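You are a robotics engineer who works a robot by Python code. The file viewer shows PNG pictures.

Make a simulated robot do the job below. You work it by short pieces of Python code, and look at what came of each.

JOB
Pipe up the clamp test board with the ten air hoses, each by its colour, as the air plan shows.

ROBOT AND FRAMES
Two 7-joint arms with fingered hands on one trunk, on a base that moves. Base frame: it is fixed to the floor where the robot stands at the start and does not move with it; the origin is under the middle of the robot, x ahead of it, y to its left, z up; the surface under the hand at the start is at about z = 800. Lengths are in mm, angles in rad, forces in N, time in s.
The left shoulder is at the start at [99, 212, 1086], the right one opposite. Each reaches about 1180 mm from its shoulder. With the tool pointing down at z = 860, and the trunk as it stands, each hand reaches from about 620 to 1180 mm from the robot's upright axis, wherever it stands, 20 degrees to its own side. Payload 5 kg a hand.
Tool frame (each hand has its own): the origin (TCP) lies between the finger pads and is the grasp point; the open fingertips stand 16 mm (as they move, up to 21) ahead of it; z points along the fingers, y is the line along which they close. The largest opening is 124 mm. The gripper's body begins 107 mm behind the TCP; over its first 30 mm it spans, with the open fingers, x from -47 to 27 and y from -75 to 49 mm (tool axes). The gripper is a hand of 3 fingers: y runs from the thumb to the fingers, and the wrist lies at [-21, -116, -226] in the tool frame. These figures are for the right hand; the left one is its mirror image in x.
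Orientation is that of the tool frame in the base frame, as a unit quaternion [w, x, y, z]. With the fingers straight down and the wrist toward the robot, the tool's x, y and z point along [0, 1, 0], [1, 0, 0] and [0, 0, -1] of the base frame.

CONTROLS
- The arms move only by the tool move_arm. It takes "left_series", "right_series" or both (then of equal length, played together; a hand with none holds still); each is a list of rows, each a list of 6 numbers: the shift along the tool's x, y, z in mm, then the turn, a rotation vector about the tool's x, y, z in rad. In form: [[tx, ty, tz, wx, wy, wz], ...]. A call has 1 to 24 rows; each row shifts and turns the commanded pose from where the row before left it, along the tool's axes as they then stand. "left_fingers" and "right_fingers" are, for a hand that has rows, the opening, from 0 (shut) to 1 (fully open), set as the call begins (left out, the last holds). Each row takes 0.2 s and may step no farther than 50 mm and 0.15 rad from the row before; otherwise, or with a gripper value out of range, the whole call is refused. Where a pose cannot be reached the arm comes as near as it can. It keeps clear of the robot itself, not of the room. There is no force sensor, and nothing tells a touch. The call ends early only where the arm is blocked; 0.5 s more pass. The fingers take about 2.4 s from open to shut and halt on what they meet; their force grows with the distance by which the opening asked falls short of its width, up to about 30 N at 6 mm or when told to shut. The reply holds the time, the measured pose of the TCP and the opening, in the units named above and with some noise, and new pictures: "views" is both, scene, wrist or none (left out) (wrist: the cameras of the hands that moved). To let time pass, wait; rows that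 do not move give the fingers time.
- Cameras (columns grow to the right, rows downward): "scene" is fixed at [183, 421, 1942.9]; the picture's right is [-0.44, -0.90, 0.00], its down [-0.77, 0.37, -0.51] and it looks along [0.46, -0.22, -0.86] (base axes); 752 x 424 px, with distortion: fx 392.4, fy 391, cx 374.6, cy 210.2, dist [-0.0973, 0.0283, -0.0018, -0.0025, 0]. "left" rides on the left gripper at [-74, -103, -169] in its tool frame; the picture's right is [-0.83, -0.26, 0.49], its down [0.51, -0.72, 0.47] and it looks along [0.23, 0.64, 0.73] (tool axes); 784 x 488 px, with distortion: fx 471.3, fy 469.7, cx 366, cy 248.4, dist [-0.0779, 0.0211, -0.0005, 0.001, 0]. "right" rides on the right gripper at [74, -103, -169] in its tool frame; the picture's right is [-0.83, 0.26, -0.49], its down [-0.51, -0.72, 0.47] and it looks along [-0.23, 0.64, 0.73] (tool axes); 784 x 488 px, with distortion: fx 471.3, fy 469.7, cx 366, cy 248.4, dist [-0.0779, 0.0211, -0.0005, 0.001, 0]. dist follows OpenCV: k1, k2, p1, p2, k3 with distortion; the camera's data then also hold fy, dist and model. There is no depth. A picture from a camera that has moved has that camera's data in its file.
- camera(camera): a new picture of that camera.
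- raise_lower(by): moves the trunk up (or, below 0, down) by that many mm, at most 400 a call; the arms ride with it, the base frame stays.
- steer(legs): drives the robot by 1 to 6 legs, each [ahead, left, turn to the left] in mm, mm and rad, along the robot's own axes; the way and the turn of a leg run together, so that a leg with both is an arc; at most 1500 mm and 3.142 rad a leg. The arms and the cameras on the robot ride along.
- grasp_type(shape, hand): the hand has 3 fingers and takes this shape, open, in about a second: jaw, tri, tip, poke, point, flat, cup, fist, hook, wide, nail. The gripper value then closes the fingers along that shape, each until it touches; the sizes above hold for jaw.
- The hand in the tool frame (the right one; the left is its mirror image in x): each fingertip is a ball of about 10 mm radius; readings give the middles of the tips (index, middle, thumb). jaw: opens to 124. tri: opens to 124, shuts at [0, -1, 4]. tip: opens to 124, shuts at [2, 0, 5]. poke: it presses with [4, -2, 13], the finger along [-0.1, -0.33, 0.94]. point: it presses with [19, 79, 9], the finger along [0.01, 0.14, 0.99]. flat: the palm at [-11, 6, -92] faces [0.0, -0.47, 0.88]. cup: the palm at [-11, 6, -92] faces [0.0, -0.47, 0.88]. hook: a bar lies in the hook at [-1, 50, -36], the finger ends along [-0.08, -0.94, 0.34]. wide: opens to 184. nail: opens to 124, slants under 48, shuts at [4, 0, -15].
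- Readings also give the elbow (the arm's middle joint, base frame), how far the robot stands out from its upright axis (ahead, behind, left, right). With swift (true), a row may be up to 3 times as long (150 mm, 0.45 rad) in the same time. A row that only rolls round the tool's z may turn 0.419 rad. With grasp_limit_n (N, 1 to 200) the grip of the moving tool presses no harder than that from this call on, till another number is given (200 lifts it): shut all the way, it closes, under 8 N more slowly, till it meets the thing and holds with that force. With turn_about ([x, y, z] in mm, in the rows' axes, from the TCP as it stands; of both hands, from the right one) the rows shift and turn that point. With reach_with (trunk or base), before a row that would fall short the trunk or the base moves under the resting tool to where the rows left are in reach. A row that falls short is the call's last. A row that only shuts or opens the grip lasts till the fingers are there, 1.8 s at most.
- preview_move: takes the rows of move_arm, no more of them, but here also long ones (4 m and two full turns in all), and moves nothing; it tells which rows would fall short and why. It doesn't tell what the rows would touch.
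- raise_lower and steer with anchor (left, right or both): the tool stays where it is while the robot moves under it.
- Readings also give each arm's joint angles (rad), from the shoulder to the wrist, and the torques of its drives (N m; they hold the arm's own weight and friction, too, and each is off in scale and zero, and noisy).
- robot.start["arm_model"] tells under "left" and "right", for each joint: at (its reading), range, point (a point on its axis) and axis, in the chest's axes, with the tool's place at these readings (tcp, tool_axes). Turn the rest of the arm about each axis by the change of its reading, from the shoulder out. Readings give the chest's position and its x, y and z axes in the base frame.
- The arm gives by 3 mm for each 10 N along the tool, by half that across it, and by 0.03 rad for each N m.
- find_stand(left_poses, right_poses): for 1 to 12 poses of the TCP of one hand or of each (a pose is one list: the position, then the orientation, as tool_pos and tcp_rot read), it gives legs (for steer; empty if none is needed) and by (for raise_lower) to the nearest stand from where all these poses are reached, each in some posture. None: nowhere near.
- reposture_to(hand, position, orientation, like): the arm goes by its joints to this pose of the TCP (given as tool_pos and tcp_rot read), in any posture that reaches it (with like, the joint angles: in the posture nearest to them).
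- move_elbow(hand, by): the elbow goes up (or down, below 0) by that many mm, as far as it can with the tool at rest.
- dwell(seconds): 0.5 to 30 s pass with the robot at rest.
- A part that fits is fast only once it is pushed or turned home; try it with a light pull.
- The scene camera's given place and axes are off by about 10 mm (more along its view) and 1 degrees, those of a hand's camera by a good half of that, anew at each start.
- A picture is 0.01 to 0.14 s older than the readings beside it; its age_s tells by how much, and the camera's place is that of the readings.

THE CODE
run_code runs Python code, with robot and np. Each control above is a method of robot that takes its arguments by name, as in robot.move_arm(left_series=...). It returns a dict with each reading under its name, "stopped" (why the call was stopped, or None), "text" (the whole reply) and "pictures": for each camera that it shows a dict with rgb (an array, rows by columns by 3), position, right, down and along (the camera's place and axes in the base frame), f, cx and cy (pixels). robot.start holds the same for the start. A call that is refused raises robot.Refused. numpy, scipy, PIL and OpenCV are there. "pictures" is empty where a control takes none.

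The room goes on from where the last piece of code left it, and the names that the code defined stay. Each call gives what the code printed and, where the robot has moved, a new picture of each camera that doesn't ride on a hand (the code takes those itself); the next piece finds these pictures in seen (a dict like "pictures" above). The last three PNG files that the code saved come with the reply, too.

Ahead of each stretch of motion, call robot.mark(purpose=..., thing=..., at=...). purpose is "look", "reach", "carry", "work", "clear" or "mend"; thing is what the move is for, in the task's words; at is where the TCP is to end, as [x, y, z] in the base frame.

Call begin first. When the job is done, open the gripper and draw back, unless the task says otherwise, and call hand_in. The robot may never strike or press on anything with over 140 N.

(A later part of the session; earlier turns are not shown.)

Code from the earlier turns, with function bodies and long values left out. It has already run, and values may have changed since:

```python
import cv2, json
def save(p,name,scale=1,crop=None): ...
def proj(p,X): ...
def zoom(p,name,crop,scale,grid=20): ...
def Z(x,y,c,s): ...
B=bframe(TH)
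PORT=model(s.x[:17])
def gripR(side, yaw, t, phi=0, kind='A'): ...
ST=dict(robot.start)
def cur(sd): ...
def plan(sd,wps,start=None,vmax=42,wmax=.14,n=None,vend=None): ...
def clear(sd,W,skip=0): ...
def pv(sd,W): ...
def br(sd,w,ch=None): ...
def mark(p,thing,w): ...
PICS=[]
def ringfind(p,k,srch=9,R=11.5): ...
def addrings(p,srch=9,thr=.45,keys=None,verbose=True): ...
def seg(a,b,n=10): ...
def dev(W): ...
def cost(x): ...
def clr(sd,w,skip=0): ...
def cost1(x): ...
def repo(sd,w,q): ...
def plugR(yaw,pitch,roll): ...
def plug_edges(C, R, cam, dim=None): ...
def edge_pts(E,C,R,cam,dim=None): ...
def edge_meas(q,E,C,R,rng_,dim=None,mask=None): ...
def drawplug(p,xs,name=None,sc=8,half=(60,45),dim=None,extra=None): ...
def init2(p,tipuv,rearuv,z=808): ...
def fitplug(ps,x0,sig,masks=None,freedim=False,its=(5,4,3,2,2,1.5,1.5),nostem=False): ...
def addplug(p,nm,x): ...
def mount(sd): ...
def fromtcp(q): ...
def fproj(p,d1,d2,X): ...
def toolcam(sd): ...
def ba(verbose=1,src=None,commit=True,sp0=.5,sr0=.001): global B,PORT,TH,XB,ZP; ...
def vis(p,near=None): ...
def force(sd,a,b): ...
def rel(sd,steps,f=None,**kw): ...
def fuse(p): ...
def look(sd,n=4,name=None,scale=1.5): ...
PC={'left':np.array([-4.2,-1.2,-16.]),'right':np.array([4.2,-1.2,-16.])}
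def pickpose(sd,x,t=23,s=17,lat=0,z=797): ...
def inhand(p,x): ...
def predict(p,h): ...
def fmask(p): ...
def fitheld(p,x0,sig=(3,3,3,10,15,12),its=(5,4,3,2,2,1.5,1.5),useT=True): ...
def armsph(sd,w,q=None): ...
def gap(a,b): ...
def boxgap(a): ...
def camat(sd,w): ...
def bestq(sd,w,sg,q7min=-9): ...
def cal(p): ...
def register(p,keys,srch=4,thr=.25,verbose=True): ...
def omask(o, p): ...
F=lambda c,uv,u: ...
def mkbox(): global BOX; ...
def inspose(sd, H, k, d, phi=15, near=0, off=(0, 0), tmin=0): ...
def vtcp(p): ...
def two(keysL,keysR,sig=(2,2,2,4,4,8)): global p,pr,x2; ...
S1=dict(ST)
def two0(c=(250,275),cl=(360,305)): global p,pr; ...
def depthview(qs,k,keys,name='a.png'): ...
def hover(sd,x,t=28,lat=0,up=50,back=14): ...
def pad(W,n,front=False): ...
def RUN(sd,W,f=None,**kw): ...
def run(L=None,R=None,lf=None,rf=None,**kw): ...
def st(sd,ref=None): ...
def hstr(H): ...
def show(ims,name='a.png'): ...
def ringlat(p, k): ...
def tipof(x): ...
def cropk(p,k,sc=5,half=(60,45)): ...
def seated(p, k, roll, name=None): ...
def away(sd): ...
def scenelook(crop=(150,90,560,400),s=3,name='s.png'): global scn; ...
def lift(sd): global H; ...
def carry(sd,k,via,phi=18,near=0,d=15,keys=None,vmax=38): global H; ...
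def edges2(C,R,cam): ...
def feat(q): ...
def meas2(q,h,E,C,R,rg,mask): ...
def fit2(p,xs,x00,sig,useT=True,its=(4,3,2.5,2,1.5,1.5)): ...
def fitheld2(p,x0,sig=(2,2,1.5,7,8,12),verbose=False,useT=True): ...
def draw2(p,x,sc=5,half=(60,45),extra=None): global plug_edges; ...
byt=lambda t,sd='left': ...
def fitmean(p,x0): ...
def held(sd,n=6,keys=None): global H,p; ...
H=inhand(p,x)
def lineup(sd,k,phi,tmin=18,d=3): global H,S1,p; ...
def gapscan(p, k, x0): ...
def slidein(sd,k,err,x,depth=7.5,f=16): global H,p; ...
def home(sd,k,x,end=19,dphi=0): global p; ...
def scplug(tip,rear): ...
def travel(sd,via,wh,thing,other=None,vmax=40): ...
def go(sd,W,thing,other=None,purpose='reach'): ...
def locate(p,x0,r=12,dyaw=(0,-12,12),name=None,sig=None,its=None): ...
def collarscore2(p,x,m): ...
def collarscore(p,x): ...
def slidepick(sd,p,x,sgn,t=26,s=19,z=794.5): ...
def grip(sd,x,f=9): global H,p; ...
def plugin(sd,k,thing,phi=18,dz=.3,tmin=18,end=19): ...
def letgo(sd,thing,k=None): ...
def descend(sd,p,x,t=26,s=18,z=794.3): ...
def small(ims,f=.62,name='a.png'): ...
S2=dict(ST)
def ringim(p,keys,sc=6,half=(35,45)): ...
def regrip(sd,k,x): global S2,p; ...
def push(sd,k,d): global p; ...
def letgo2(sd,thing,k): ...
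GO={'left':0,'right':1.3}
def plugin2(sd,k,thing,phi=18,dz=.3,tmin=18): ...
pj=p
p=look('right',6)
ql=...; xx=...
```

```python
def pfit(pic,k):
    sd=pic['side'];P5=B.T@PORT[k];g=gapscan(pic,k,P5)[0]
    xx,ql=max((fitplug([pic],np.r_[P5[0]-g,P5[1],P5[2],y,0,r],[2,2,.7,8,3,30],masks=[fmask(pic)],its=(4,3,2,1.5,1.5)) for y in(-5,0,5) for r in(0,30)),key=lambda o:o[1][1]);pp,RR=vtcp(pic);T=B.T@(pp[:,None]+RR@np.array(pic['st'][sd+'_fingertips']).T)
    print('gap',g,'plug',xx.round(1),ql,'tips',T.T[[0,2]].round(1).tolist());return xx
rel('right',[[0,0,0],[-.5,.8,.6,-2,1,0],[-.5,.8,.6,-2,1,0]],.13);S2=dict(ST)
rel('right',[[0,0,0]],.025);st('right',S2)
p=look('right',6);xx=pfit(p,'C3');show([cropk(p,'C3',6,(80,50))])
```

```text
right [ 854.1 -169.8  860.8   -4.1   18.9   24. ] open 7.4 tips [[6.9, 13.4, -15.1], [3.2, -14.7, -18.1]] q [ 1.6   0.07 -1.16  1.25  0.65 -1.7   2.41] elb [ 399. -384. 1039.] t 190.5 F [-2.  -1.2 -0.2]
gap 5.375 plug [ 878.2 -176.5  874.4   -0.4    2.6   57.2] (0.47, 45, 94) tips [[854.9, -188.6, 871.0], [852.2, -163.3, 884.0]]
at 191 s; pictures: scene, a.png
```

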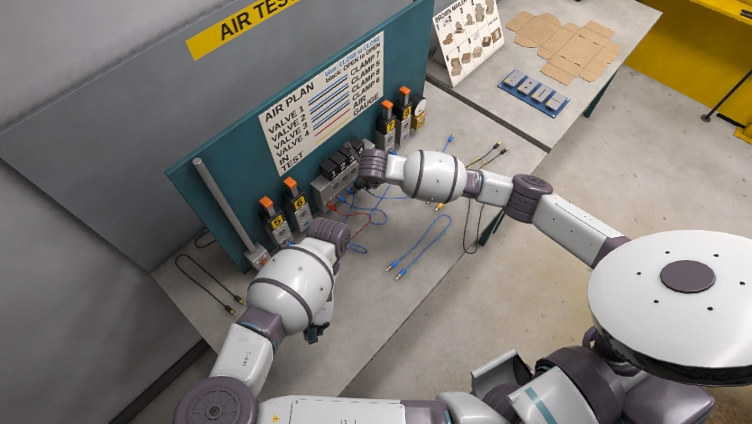

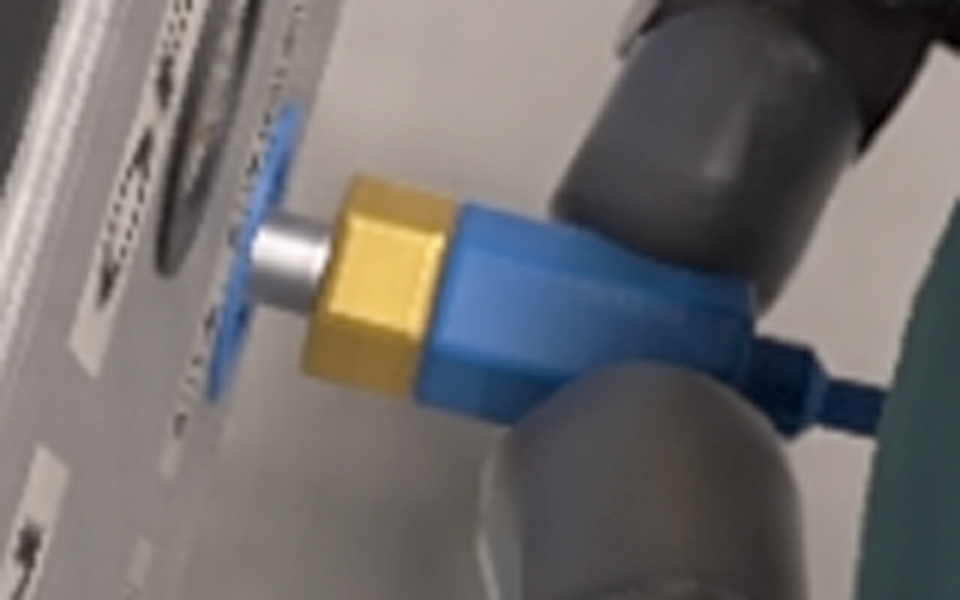

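```python
mark('work','blue hose plug into CLOSE of valve 3',cur('right')+[8,0,0,0,0,0])
g,im=push('right','C3',15);xx=pfit(p,'C3');show([im])
```

```text
right [ 864.3 -170.3  860.8   -4.4   19.1   24.1] open 7.3 tips [[6.9, 13.4, -15.1], [-0.4, -13.4, -18.5]] q [ 1.61  0.05 -1.15  1.2   0.64 -1.69  2.4 ] elb [ 401. -377. 1038.] t 192.2 F [-22.7  -4.   -0.4]
home gap (0.375, np.float64(0.86))
gap 0.375 plug [ 883.5 -176.3  873.5    2.3    3.9   -1.2] (0.27, 46, 94) tips [[864.5, -188.8, 871.4], [858.4, -164.1, 883.1]]
at 192 s; pictures: scene, a.png
```

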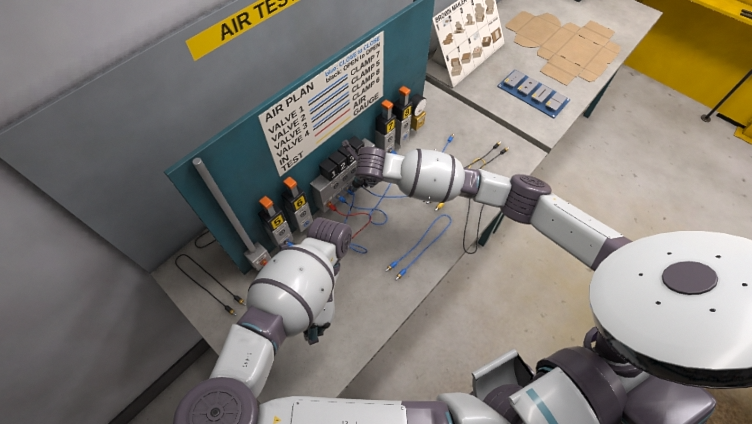

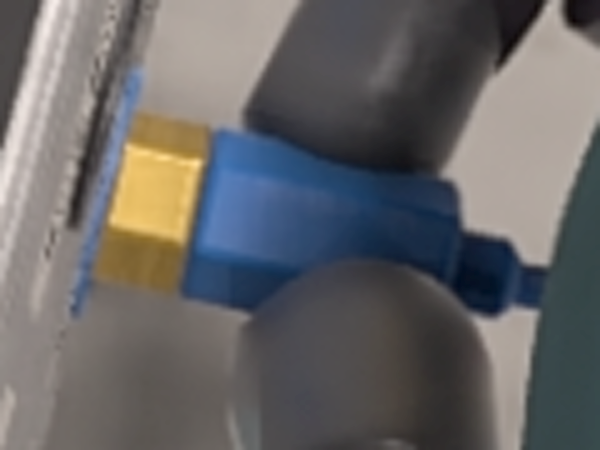

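```python
print(gapscan(p,'C2',B.T@PORT['C2']),gapscan(p,'C3',B.T@PORT['C3']))
show([cropk(p,'C3',7,(50,40)),cropk(p,'C2',7,(50,40))])
```

```text
(0.625, np.float64(0.89)) (0.375, np.float64(0.86))
at 192 s; pictures: a.png
```

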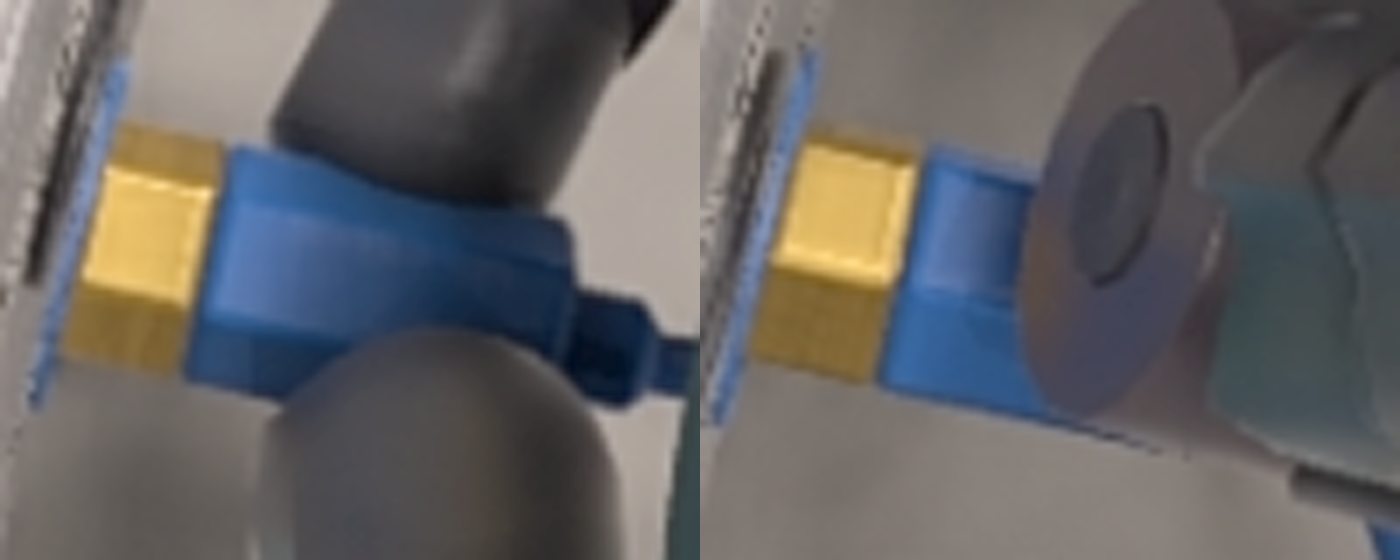

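```python
q=letgo2('right','blue hose plug in CLOSE of valve 3','C3')
scenelook((410,110,530,230),9,'s.png')
```

```text
pull [ 5.2 -0.2 -0.7] open 24.4 released gap (-0.5, np.float64(0.92))
at 195 s; pictures: scene, s.png
```

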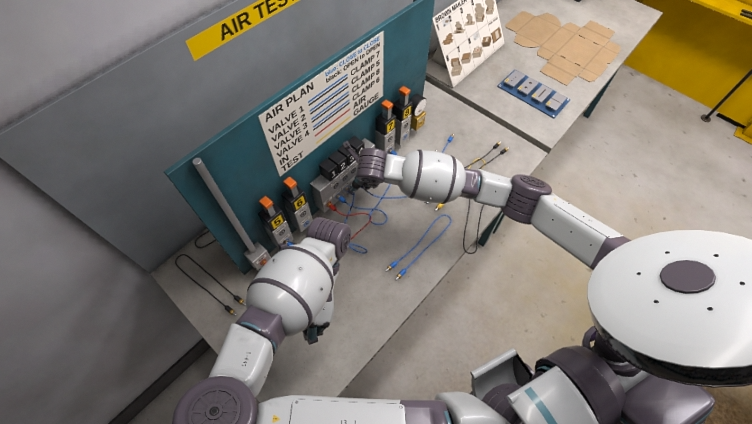

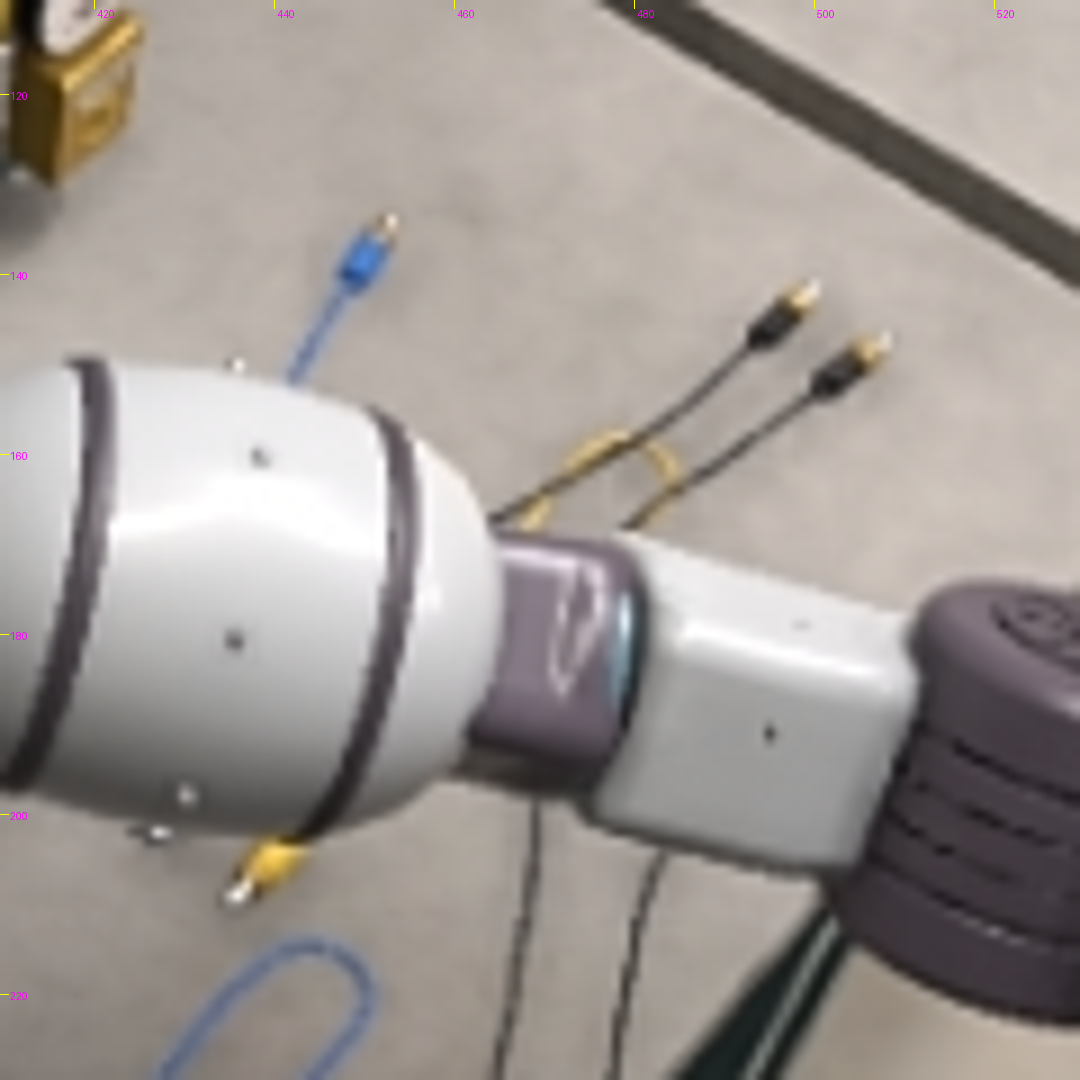

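```python
c=(410,110);xb=scplug(Z(392,217,c,9),Z(350,290,c,9));print(xb.round(1))
print([j['range'] for j in robot.start['arm_model']['right']['joints']] if 'joints' in robot.start['arm_model']['right'] else robot.start['arm_model']['right'])
for sd in('right','left'):
    wh=hover(sd,xb,26);print(sd,wh.round(),br(sd,wh));w=pickpose(sd,xb,26,s=18,z=794.5);print(br(sd,w))
wh=hover('right',xb,26)
w,wa=away('right');W=plan('right',[wa,[760,-400,950,-30,23,8],wh+[0,0,30,0,0,0],wh,pickpose('right',xb,26,s=18,z=794.5)],start=w,vmax=40,wmax=.148);print(len(W),pv('right',W))
```

```text
[ 786.5 -614.5  805.4  -76.3    0.     0. ]
{'at': [2.21255, 0.41923, -0.88226, 1.76872, 1.028, -2.0101, 1.02067], 'range': [[-1.15192, 2.96706], [-0.40143, 2.56563], [-2.56563, 2.56563], [0.03491, 2.51327], [-2.86234, 2.86234], [-2.00713, 2.00713], [-3.00197, 3.00197]], 'point': [[20.0, -128.0, 0.0], [20.0, -211.7, 0.0], [125.0, -270.2, 78.5], [365.4, -381.2, 286.6], [352.1, -281.5, 392.2], [271.1, -49.8, 565.2], [323.8, -49.8, 549.2]], 'axis': [[0.0, -1.0, 0.0], [0.5986, 0.0, -0.8011], [0.7317, -0.4071, 0.5467], [-0.6694, -0.5804, 0.4637], [-0.2698, 0.7716, 0.5761], [0.247, -0.5228, 0.8159], [0.9571, -0.0001, -0.2897]], 'slides': [False, False, False, False, False, False, False], 'tcp': [497.7, -28.5, 451.4], 'tool_axes': [[0.0001, 1.0, 0.0001], [0.8074, -0.0001, 0.59], [0.59, 0.0, -0.8074]]}
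right [ 779. -588.  844.  -76.   26.    0.]  | 0.20 [ 1.7 -0.2  0.6  0.3 -1.4 -1.8  2.7] ez 1105..1153 | 0.24 [ 1.9 -0.  -2.3  0.3 -1.5  1.8 -0.2] ez 1105..1153
 | none | none
left [ 781. -588.  844.  -76.   26.    0.]  | 0.30 [ 1.8 -0.1 -1.6  0.9  0.6 -1.2  2. ] ez 963..1272 | 0.30 [ 1.8 -0.1 -1.6  0.9 -2.6  1.2 -1.1] ez 963..1272
 | 0.23 [ 1.7 -0.2 -1.6  0.8  0.5 -1.1  2. ] ez 973..1214 | 0.23 [ 1.7 -0.2 -1.6  0.8 -2.6  1.1 -1.1] ez 973..1214
17 right hand would fall short: row 15, 16 (row 15: the arm is stretched; short by 27.0 mm and 0.0 rad; the last pose is in reach with the trunk moved by -50.0 mm; with reach_with the robot looks for a place from which the rows are in reach)
right fingertips at the last pose, as now bent (base frame): [[930.0, -284.0, 809.0], [931.0, -241.0, 841.0], [965.0, -255.0, 811.0]]
at 195 s; pictures: scene
```

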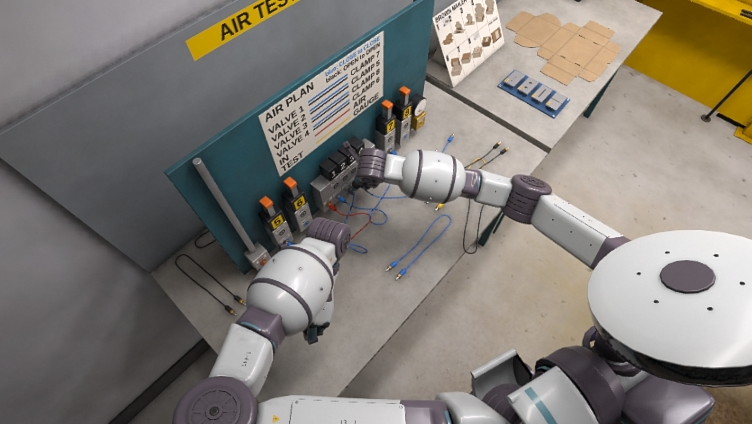

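```python
scenelook((370,190,510,300),8,'s.png');zoom(q,'b.png',(520,0,784,170),5,20)
```

```text
at 195 s; pictures: s.png, b.png
```

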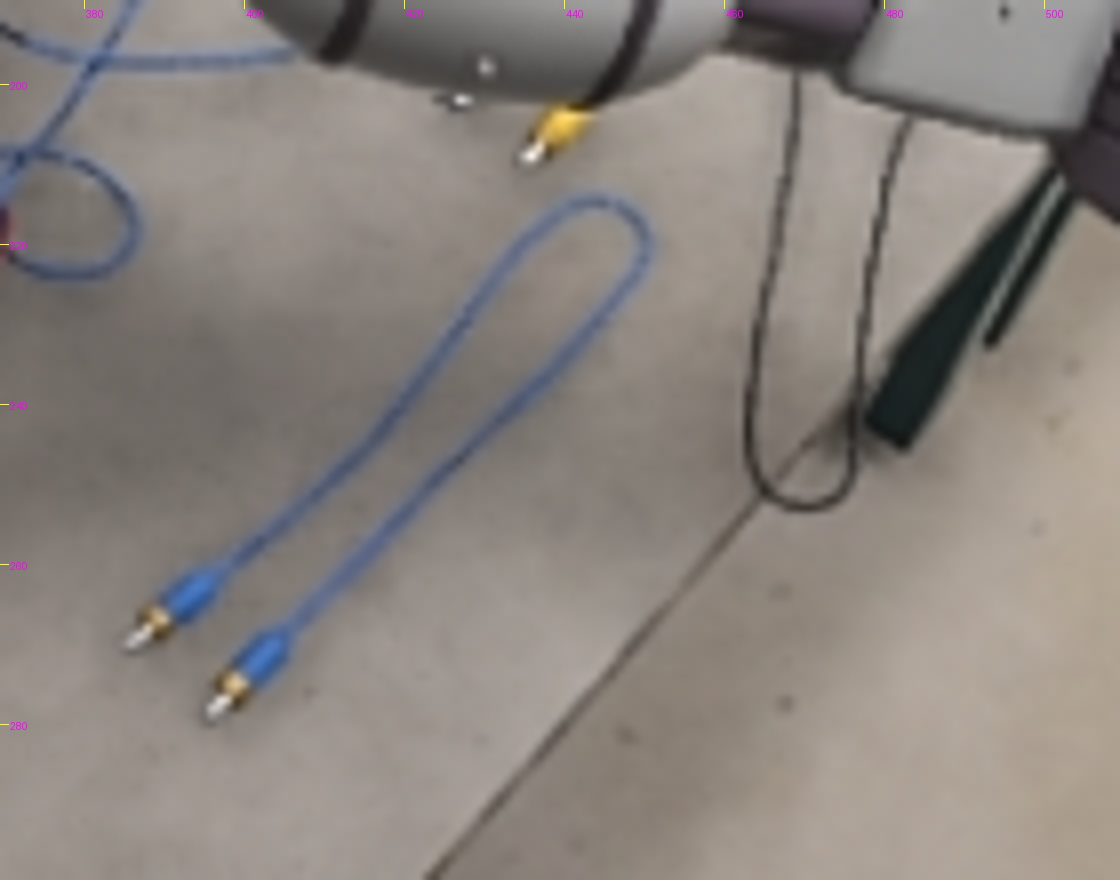

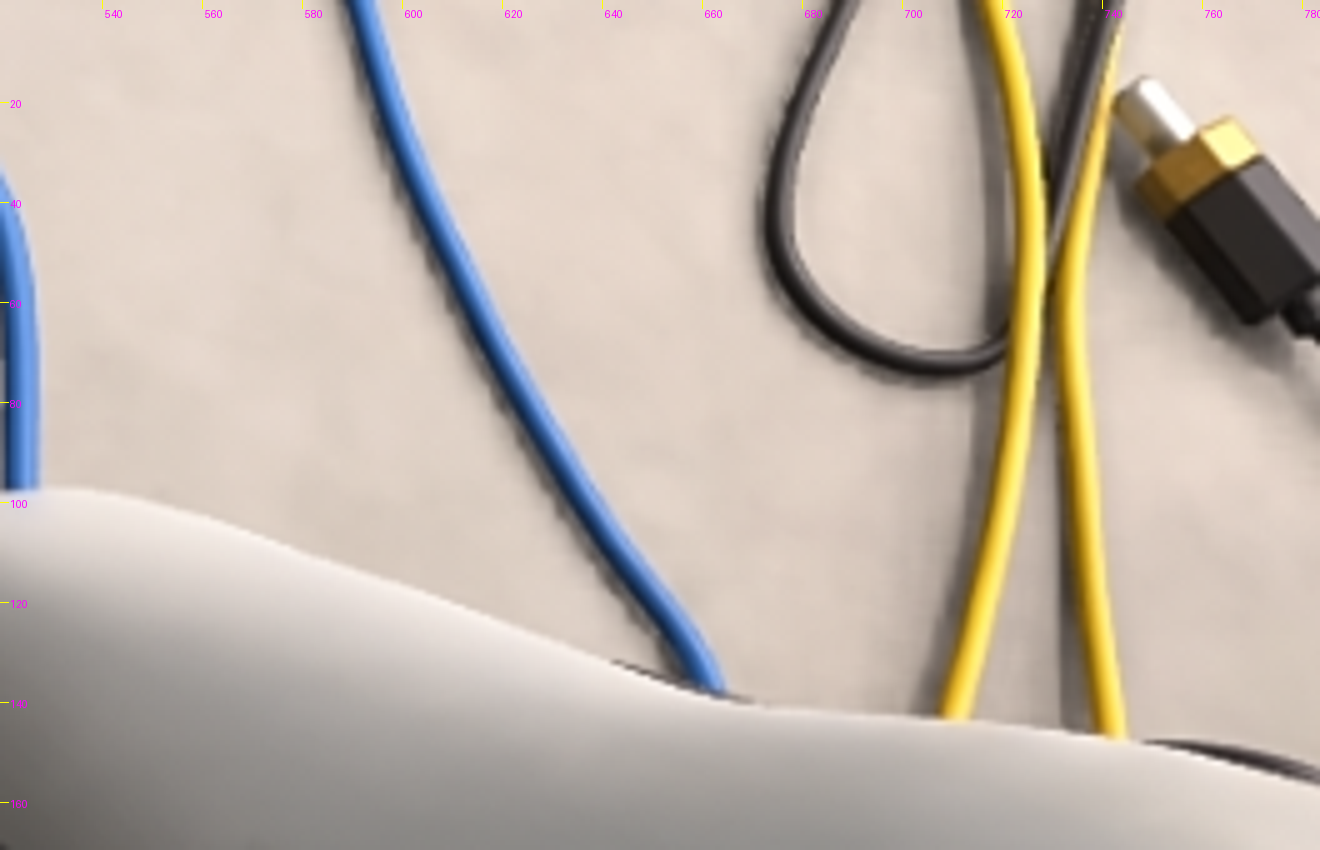

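```python
c=(370,190);xa=scplug(Z(127,647,c,8),Z(215,577,c,8));xb3=scplug(Z(208,717,c,8),Z(283,638,c,8));print(xa.round(1),xb3.round(1))
xa[3]=(xa[3]+xb3[3])/2;wh=hover('right',xa,26);print(wh.round(),br('right',wh))
travel('right',[[730,-150,950,35,23,10]],wh,'plug of the blue hose for valve 4')
p=look('right',6,'b.png',1.3);x=locate(p,xa,14);show([drawplug(p,[x],sc=5,half=(80,75))])
```

```text
[608.5 -41.9 805.4  82.3   0.    0. ] [567.7 -40.5 805.4  89.5   0.    0. ]
[608. -70. 844.  86.  26.   0.]  | 0.44 [ 2.1  0.4 -2.1  2.1  0.5 -0.7  2.1] ez 928..1413 | 0.31 [ 1.6  0.5 -1.5  2.1 -2.6  1.  -1.6] ez 928..1353
15 (np.float64(24.2), 'row', 0, 'sph', 3, 'box', 2) 105 every row is in reach
right [608.1 -69.2 843.9  85.8  25.8  -0.1] open 24.4 tips [[4.4, 22.4, -14.4], [2.7, -22.7, -17.4]] q [ 1.53  0.54 -1.46  2.07  0.58 -1.05  1.46] elb [ 260. -557. 1022.] t 197.8
plug [607.2 -37.4 805.4  83.2   0.    0.5] (0.2, 47, 73) collar 0.61
at 198 s; pictures: scene, b.png, a.png
```

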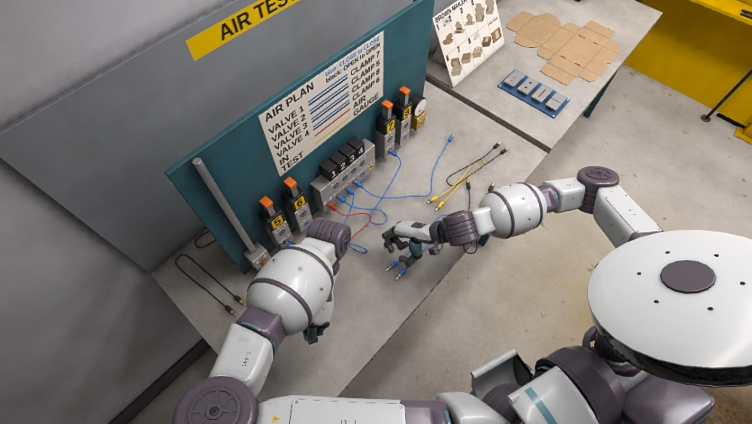

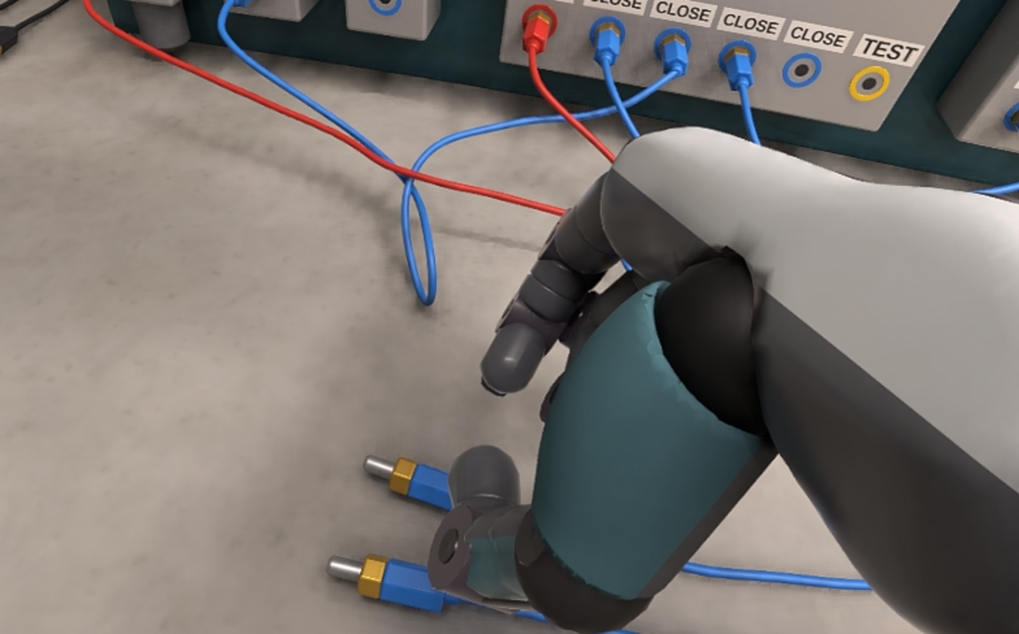

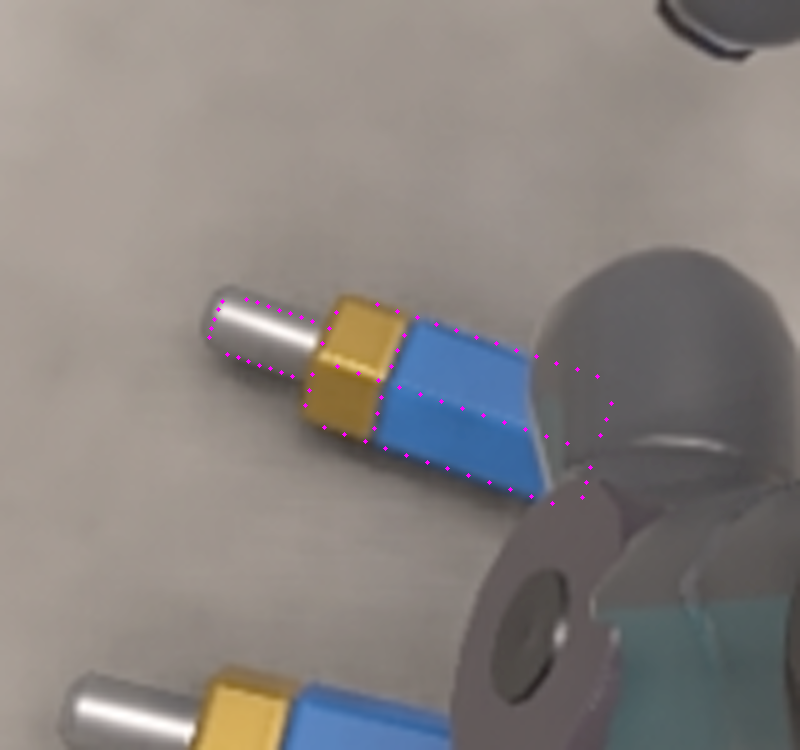

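```python
for k in('C4','TEST','C6'): print(k,ringfind(p,k,6))
mark('reach','plug of the blue hose for valve 4',pickpose('right',x,26,s=18,lat=-20,z=794.5))
q,x1,im,off=slidepick('right',p,x,-1,z=794);show([im])
```

```text
C4 (array([616.296,  53.725]), np.float64(0.025363337248563766), array([-2.668,  0.883]))
TEST (array([668.36 ,  64.028]), np.float64(0.022529270499944687), array([-0.714,  0.876]))
C6 None
clear (np.float64(5.4), 'row', 0, 'sph', 5, 'box', 0)
right [626.9 -58.1 800.2  79.4  26.2   1. ] open 24.6 tips [[4.4, 22.4, -14.4], [4.4, -20.4, -16.6]] q [ 1.46  0.48 -1.46  1.99  0.47 -1.08  1.57] elb [ 265. -531.  989.] t 199.6 F [ 0.2 -1.2 12.9]
plug [624.8 -38.5 805.4  87.2  -0.1   0.1] (0.33, 38, 73) collar 0.78
off along,lat,yaw,z [3.6 2.9 7.8 6.5]
at 200 s; pictures: scene, a.png
```

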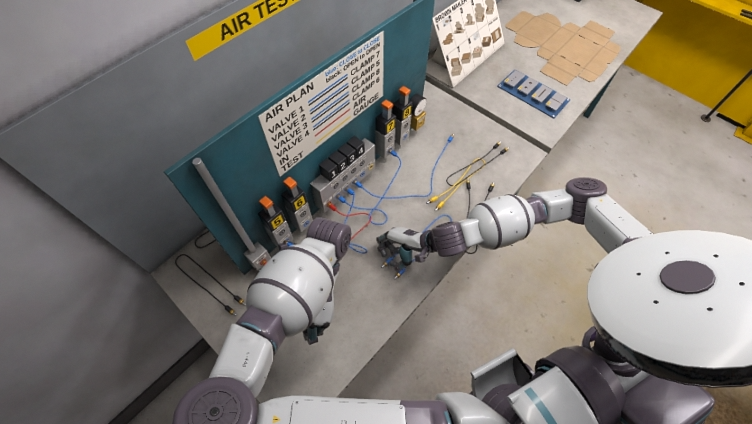

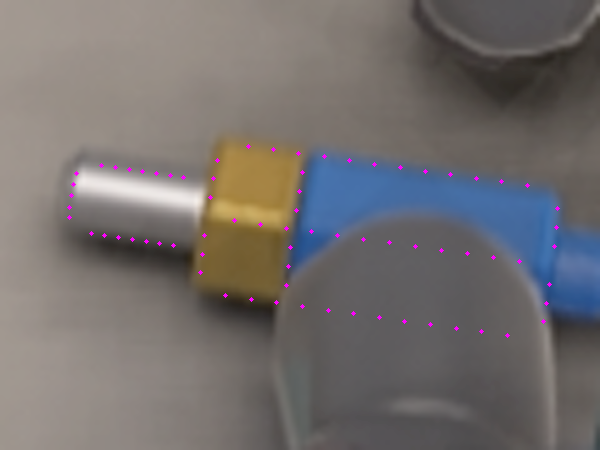

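```python
PORT['TEST']=PORT['TEST']+B@[0,-2,0]
S0=p['st']
rel('right',[[-1,1,4,2,0,0],[-2.5,1.5,1.5,2,0,0],[-.5,.5,-2.5,1,0,0],[0,0,-3,0,0,0]]);st('right',S0)
q=look('right');x1=locate(q,x1,6,(0,-7,7));print((pickpose('right',x1,26,s=18,z=794.5)-vis(q,x1[3])).round(1));show([drawplug(q,[x1],sc=5,half=(80,75))])
```

```text
right [621.1 -54.3 796.1  84.3  26.1  -0. ] open 25.6 tips [[4.4, 22.4, -14.4], [3.1, -23.0, -16.3]] q [ 1.47  0.49 -1.48  1.98  0.5  -1.01  1.49] elb [ 263. -537.  994.] t 201.2 F [-4.6 -2.1  5.5]
plug [625.8 -39.3 805.4  86.2  -0.1   0.5] (0.34, 58, 73) collar 0.76
[ 4.4  0.2 -1.5  1.9 -0.1 -0.1]
at 201 s; pictures: scene, a.png
```

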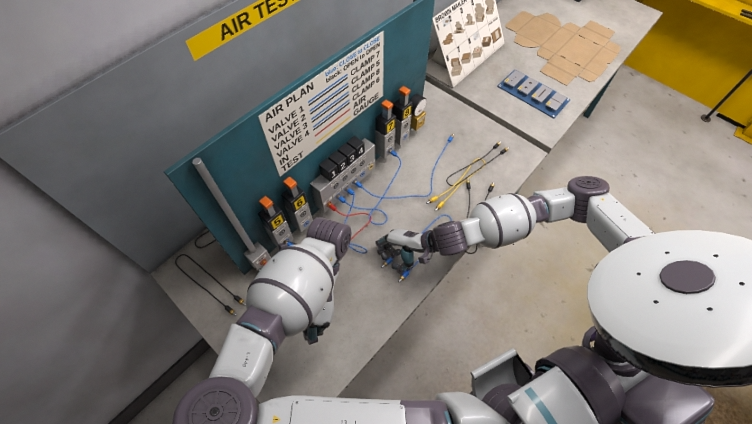

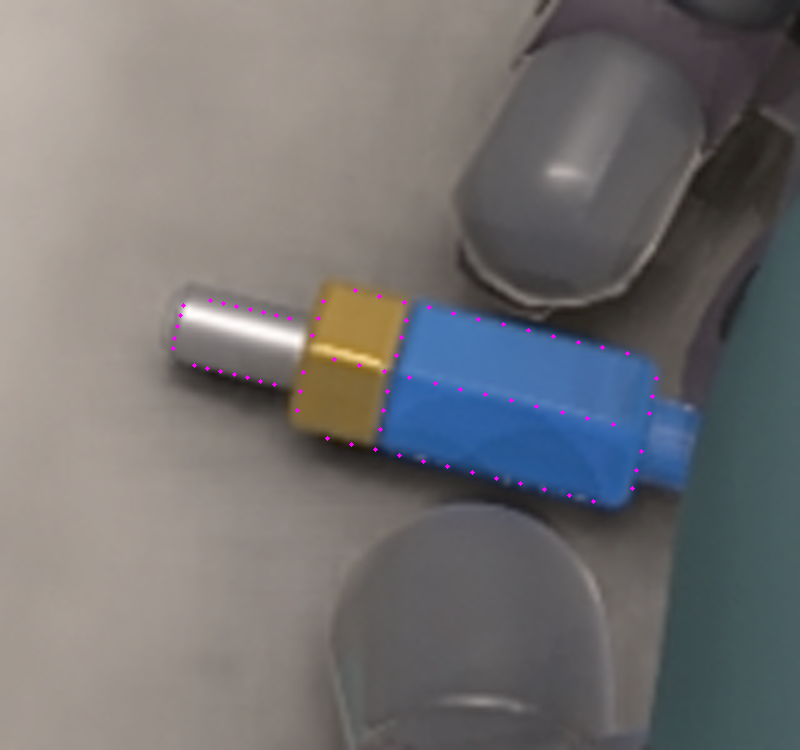

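```python
rel('right',[[2,0,0,.7,0,0],[1.5,0,0,.7,0,0]]);st('right',S0)
i1=grip('right',x1);print(force('right',S0,ST)[0])
mark('carry','blue hose to CLOSE of valve 4',inspose('right',H,'C4',15,22,tmin=18))
i2=lift('right');show([i1,i2])
```

```text
right [624.7 -53.6 794.9  85.5  26.2   0.1] open 25.2 tips [[4.4, 22.4, -14.4], [3.0, -22.2, -16.0]] q [ 1.49  0.48 -1.49  1.97  0.52 -0.99  1.47] elb [ 265. -537. 1002.] t 201.9 F [-2.5 -1.2  3. ]
right [624.5 -53.9 795.3  85.5  26.2  -0. ] open 7.4 tips [[6.4, 11.4, -14.9], [3.0, -17.1, -17.0]] q [ 1.49  0.49 -1.49  1.97  0.52 -0.99  1.47] elb [ 267. -539.  999.] t 203.6
gripped [623.3 -39.1 805.4  88.8  -0.9   0.8] (0.31, 37, 73) H [17.1 -3.2 -2.2] t 27.0 yaw -3.2
[ 1.   0.2 -0. ]
right [626.  -54.  819.1  85.5  26.2  -0. ] open 5.4 tips [[6.0, 10.3, -13.5], [3.1, -17.5, -16.8]] q [ 1.51  0.49 -1.47  2.    0.56 -1.02  1.47] elb [ 270. -541. 1012.] t 204.7
held [623.1 -38.6 830.3  89.7   6.2   8.7] z/pitch 830.3/7.3, 830.4/5.2 sc 0.75 d [14.6 16.8] H [18.3 -4.2 -3. ] t 19.9 yaw -4.1
at 205 s; pictures: scene, a.png
```

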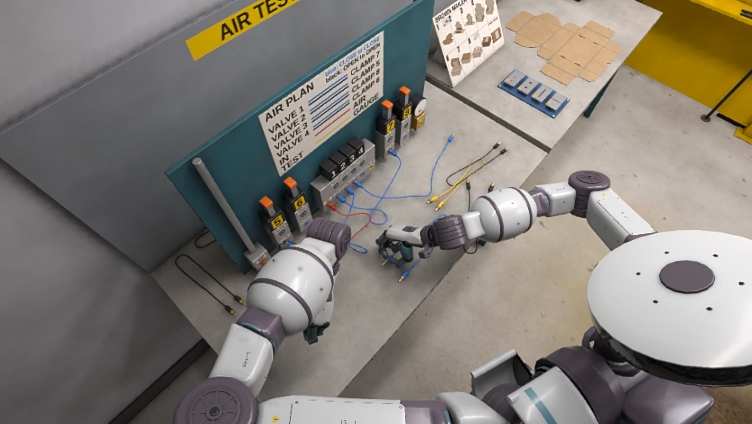

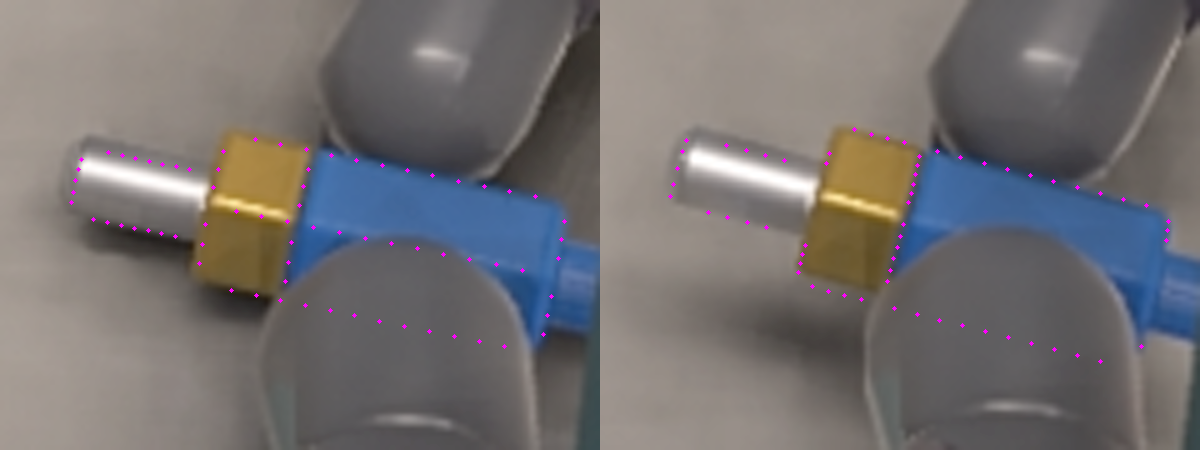

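```python
x,im=carry('right','C4',[[650,-55,900,75,24,2],[735,-110,945,35,22,12],[770,-205,915,5,19,20]],phi=24,near=0,vmax=34)
save(p,'b.png',1.3);show([im])
```

```text
16 (np.float64(38.5), 'row', 13, 'sph', 8, 'box', 2) 68 every row is in reach
right [ 839.3 -215.2  865.1   -4.1   18.1   23.9] open 4.1 tips [[6.0, 10.3, -13.5], [3.4, -16.2, -17.0]] q [ 1.59  0.15 -1.13  1.31  0.66 -1.72  2.37] elb [ 380. -416. 1036.] t 208.2
held [ 856.5 -217.7  875.4   -3.6    1.5   24.1] z/pitch 876.0/3.5, 874.9/-0.6 sc 0.81 d [14.  16.2] H [18.5 -2.7 -3.6] t 17.0 yaw -1.1
tip [ 868.6 -218.4  875.8] port [ 883.5 -217.1  874.3]
at 208 s; pictures: scene, b.png, a.png
```

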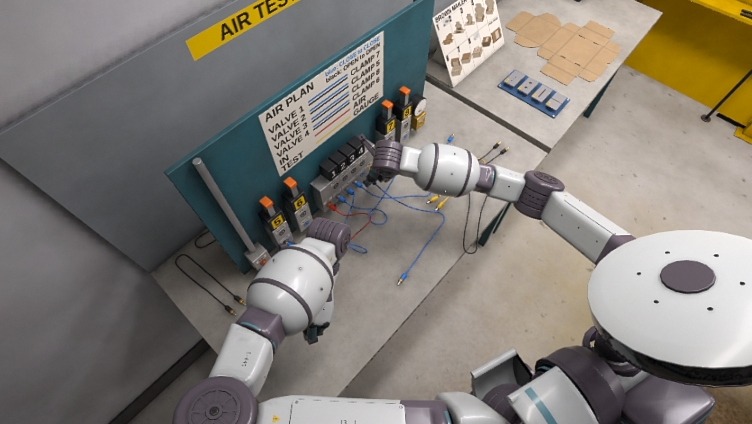

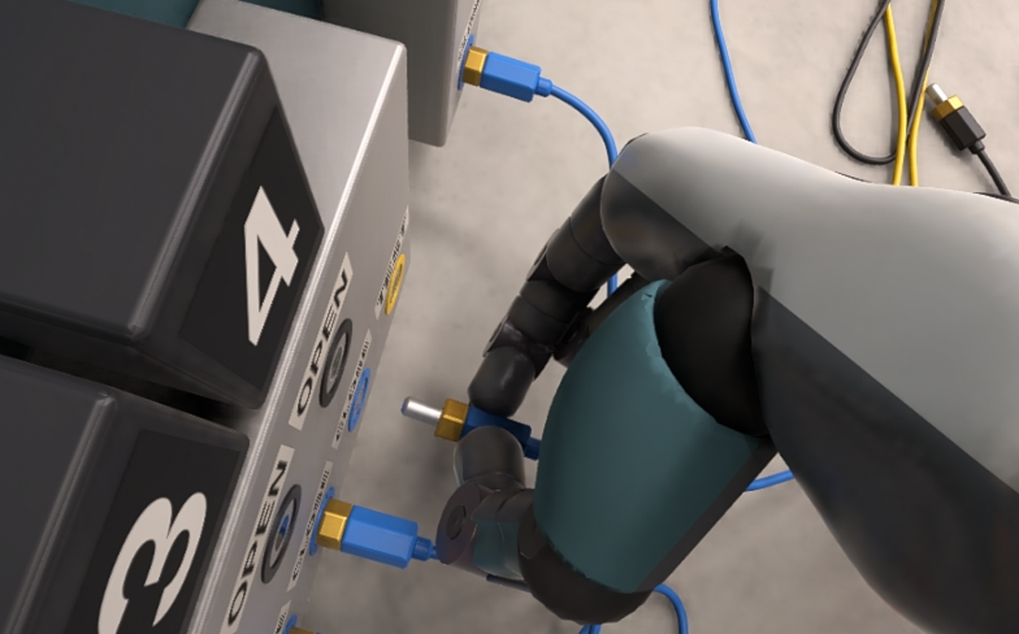

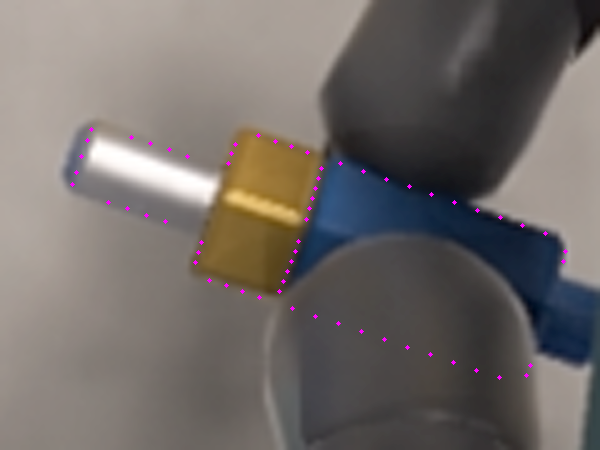

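```python
def regrip(sd,k,x,dyaw=3.5):
    global p,S2
    sg=1 if sd=='left' else -1
    pp,RR=vtcp(p);pc=B.T@(pp+RR@PC[sd]);P5=B.T@PORT[k];F=force(sd,S1,ST)[0];pc[0]+=np.clip(-F[0]*.3,0,4)
    o=B.T@ringlat(p,k)[0];o=o if np.linalg.norm(o)<3.5 else 0*o
    w=vis(p,0);w2=w.copy();w2[3]=sg*dyaw;w2[4]=max(w[4],19)
    tgt=np.r_[x[0]-24.5,P5[1]+o[1]-.5*sg,P5[2]+1.8];d=np.r_[tgt-pc-B.T@(gripR(sd,*w2[3:])-gripR(sd,*w[3:]))@PC[sd],(w2-w)[3:]];print('shift',d.round(1))
    rel(sd,[[-1,0,0],d*[.5,.4,.4,.4,.4,.4]+[1,0,0,0,0,0],d*[.5,.6,.6,.6,.6,.6]],.13,grasp_limit_n=200);S2=dict(ST)
    rel(sd,[[0,0,0]],.025);st(sd,S2);p=look(sd,6);g=gapscan(p,k,P5);xx=pfit(p,k)
    return g,cropk(p,k),xx
def push(sd,k,d,dv=0):
    global p
    rel(sd,[[d*f,dv*h,0] for f,h in zip((.1,.2,.22,.2,.16,.12),(.6,.4,0,0,0,0))]);st(sd,S2);p=look(sd,6);g=gapscan(p,k,B.T@PORT[k]);print('home gap',g);return g,cropk(p,k)
def plugin2(sd,k,thing,phi=18,dz=.3,tmin=18,dyaw=3.5):
    mark('work',thing,inspose(sd,H,k,-8,phi,tmin=tmin))
    err,i0,x=lineup(sd,k,phi,tmin);err[2]+=dz;err[0]+=GO[sd]
    if np.abs(err[1:]).max()>3: show([i0]);raise RuntimeError('line-up doubtful')
    x,i1=slidein(sd,k,err,x,7.3)
    if (B.T@PORT[k])[0]-x[0]+GO[sd]>8.5: show([i0,i1]);raise RuntimeError('not entered')
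    g,i2,xx=regrip(sd,k,x,dyaw)
    if g[0]+GO[sd]>9.5 or g[1]<.4 or ST[sd+'_opening']<5.5 or abs(xx[3])>5: show([i0,i1,i2]);raise RuntimeError('regrip doubtful')
    g,i3=push(sd,k,g[0]+(11 if sd=='left' else 9.7),np.clip(xx[3]*.35,-1.2,1.2))
    show([cv2.resize(i,None,fx=.65,fy=.65,interpolation=cv2.INTER_AREA) for i in [i0,i1,i2,i3]])
GO['right']=.8
plugin2('right','C4','blue hose plug into CLOSE of valve 4',phi=24,tmin=18)
```

```text
clear (np.float64(13.0), 'row', 0, 'sph', 3, 'box', 2)
right [ 850.5 -216.   863.7   -1.2   17.6   24. ] open 4.5 tips [[6.0, 10.3, -13.5], [3.4, -16.2, -17.0]] q [ 1.6   0.14 -1.13  1.26  0.68 -1.69  2.3 ] elb [ 385. -417. 1040.] t 209.2
ring [ 0.   1.  -0.1] 0.21 21.5 tip [ 880.4 -217.3  873.7] pred [ 880.6 -217.4  873.6] to go [3.1 1.2 0.5] 0.65
right [ 860.9 -214.3  865.7   -1.2   17.6   24. ] open 3.4 tips [[6.0, 10.3, -13.5], [2.3, -16.5, -15.8]] q [ 1.61  0.11 -1.13  1.22  0.67 -1.68  2.28] elb [ 392. -407. 1042.] t 210.4 F [-5.5 -0.3  0.2]
gap 6.0 0.82 slip -0.8
shift [-9.1  3.4 -4.9 -2.3  1.4  0. ]
right [ 852.9 -212.   859.4   -4.    18.6   24. ] open 8.4 tips [[9.3, 13.1, -14.7], [2.7, -14.3, -17.7]] q [ 1.59  0.13 -1.14  1.26  0.66 -1.69  2.36] elb [ 385. -411. 1036.] t 212.8 F [-2.6 -3.2 -0.7]
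gap 5.5 plug [ 878.7 -216.6  875.6    4.5    6.5   24.6] (0.31, 41, 73) tips [[856.9, -231.1, 870.0], [851.4, -205.9, 881.9]]
right [ 864.3 -211.   864.    -3.8   18.9   24.3] open 7.4 tips [[6.1, 12.3, -14.0], [1.7, -13.5, -18.7]] q [ 1.6   0.1  -1.13  1.22  0.66 -1.67  2.34] elb [ 394. -399. 1040.] t 214.4 F [-19.2  -6.4   4. ]
home gap (2.25, np.float64(0.91))
at 214 s; pictures: scene, a.png
```

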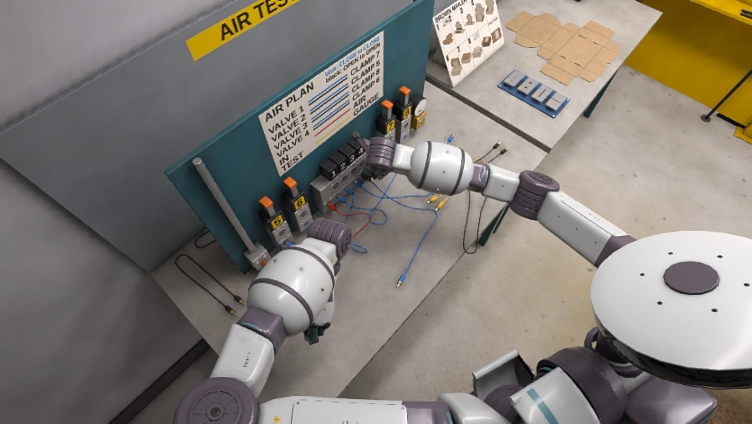

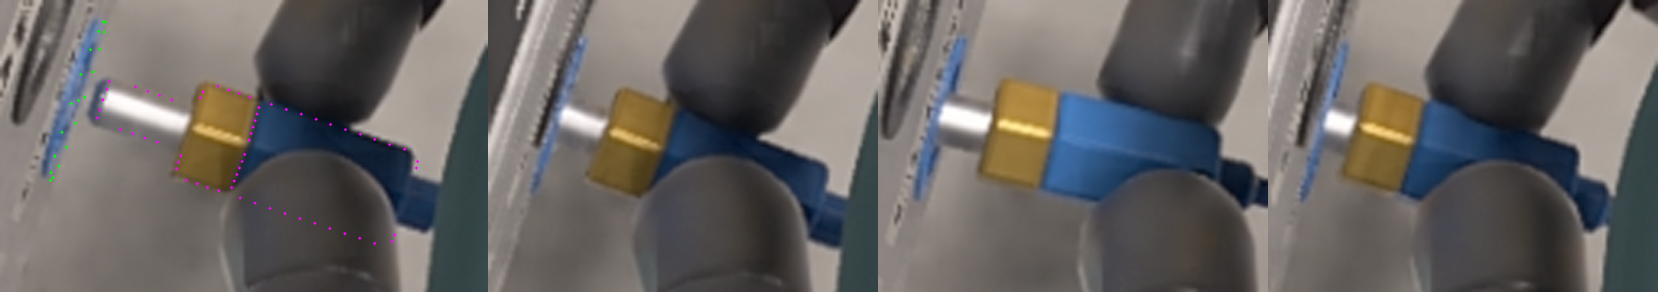

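```python
xx=pfit(p,'C4')
rel('right',[[1,0,-.7],[1.7,0,-.6],[1.5,0,0]]);st('right',S2);p=look('right',6);xx=pfit(p,'C4');print(gapscan(p,'C3',B.T@PORT['C3']));show([cropk(p,'C4',7,(50,40)),cropk(p,'C3',7,(50,40))])
```

```text
gap 2.25 plug [ 881.8 -215.9  874.8   -2.3    5.2   22. ] (0.22, 28, 73) tips [[865.0, -227.5, 872.5], [860.8, -204.9, 885.9]]
right [ 865.5 -210.6  864.3   -3.8   18.9   24.3] open 7.8 tips [[6.1, 12.3, -14.0], [-0.7, -13.0, -19.2]] q [ 1.6   0.1  -1.13  1.2   0.66 -1.67  2.34] elb [ 396. -397. 1040.] t 215.2 F [-24.8  -7.2   7.2]
gap 2.75 plug [ 880.5 -215.9  873.9   -2.6    2.    24.7] (0.4, 29, 73) tips [[866.4, -227.7, 872.9], [859.7, -205.2, 885.8]]
(-0.5, np.float64(0.89))
at 215 s; pictures: scene, a.png
```

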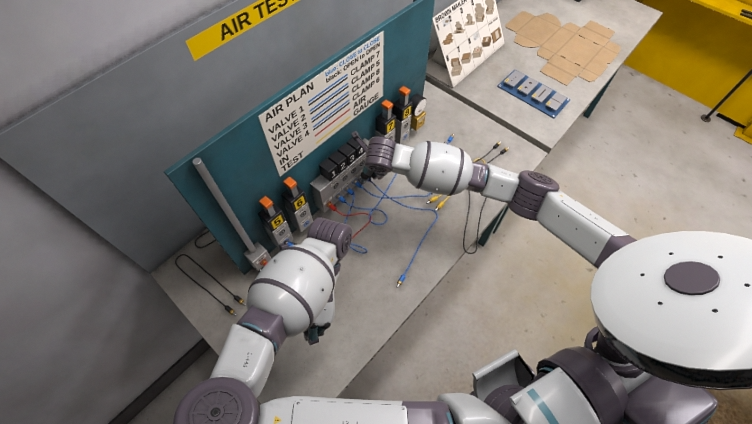

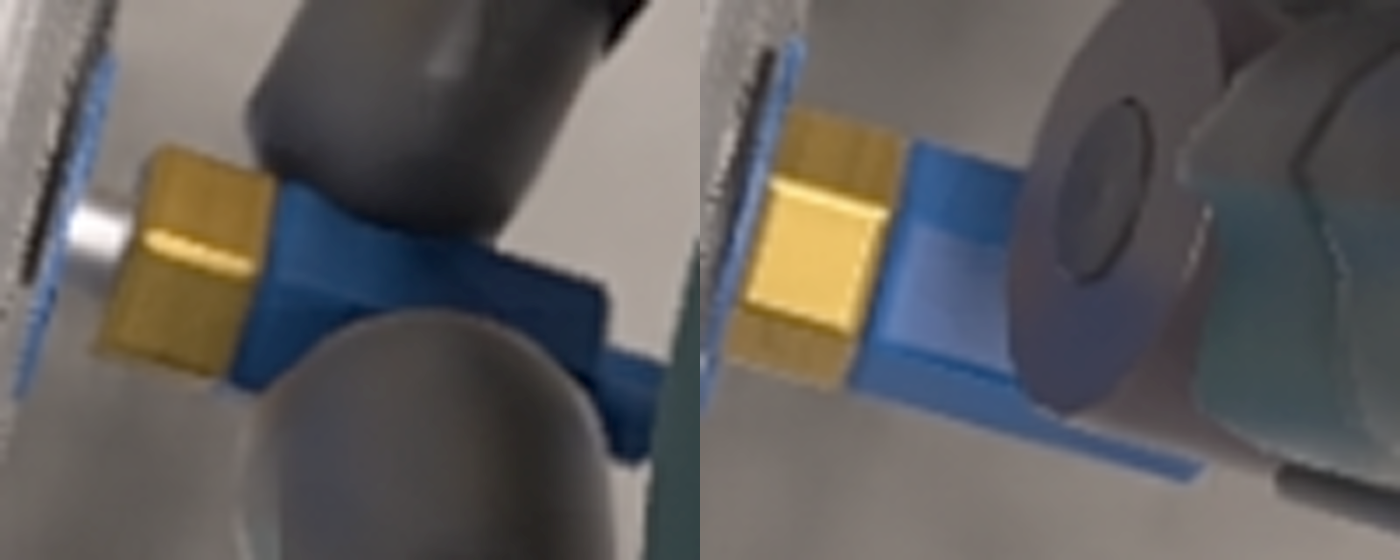

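```python
rel('right',[[0,-.7,1],[0,-.7,1],[0,0,0]]);st('right',S2);p=look('right',6);xx=pfit(p,'C4');print(gapscan(p,'C3',B.T@PORT['C3']));show([cropk(p,'C4',7,(50,40)),cropk(p,'C3',7,(50,40))])
```

```text
right [ 865.9 -210.8  864.5   -3.8   18.9   24.3] open 7.3 tips [[6.1, 12.3, -14.0], [-0.7, -13.0, -19.2]] q [ 1.61  0.1  -1.13  1.2   0.66 -1.67  2.34] elb [ 396. -397. 1040.] t 216.0 F [-22.2  -5.    3.9]
gap 3.0 plug [ 879.7 -216.3  873.6   -5.9   -6.7   28.8] (0.52, 31, 73) tips [[866.8, -227.7, 872.5], [860.2, -205.3, 885.4]]
(-0.375, np.float64(0.9))
at 216 s; pictures: scene, a.png
```

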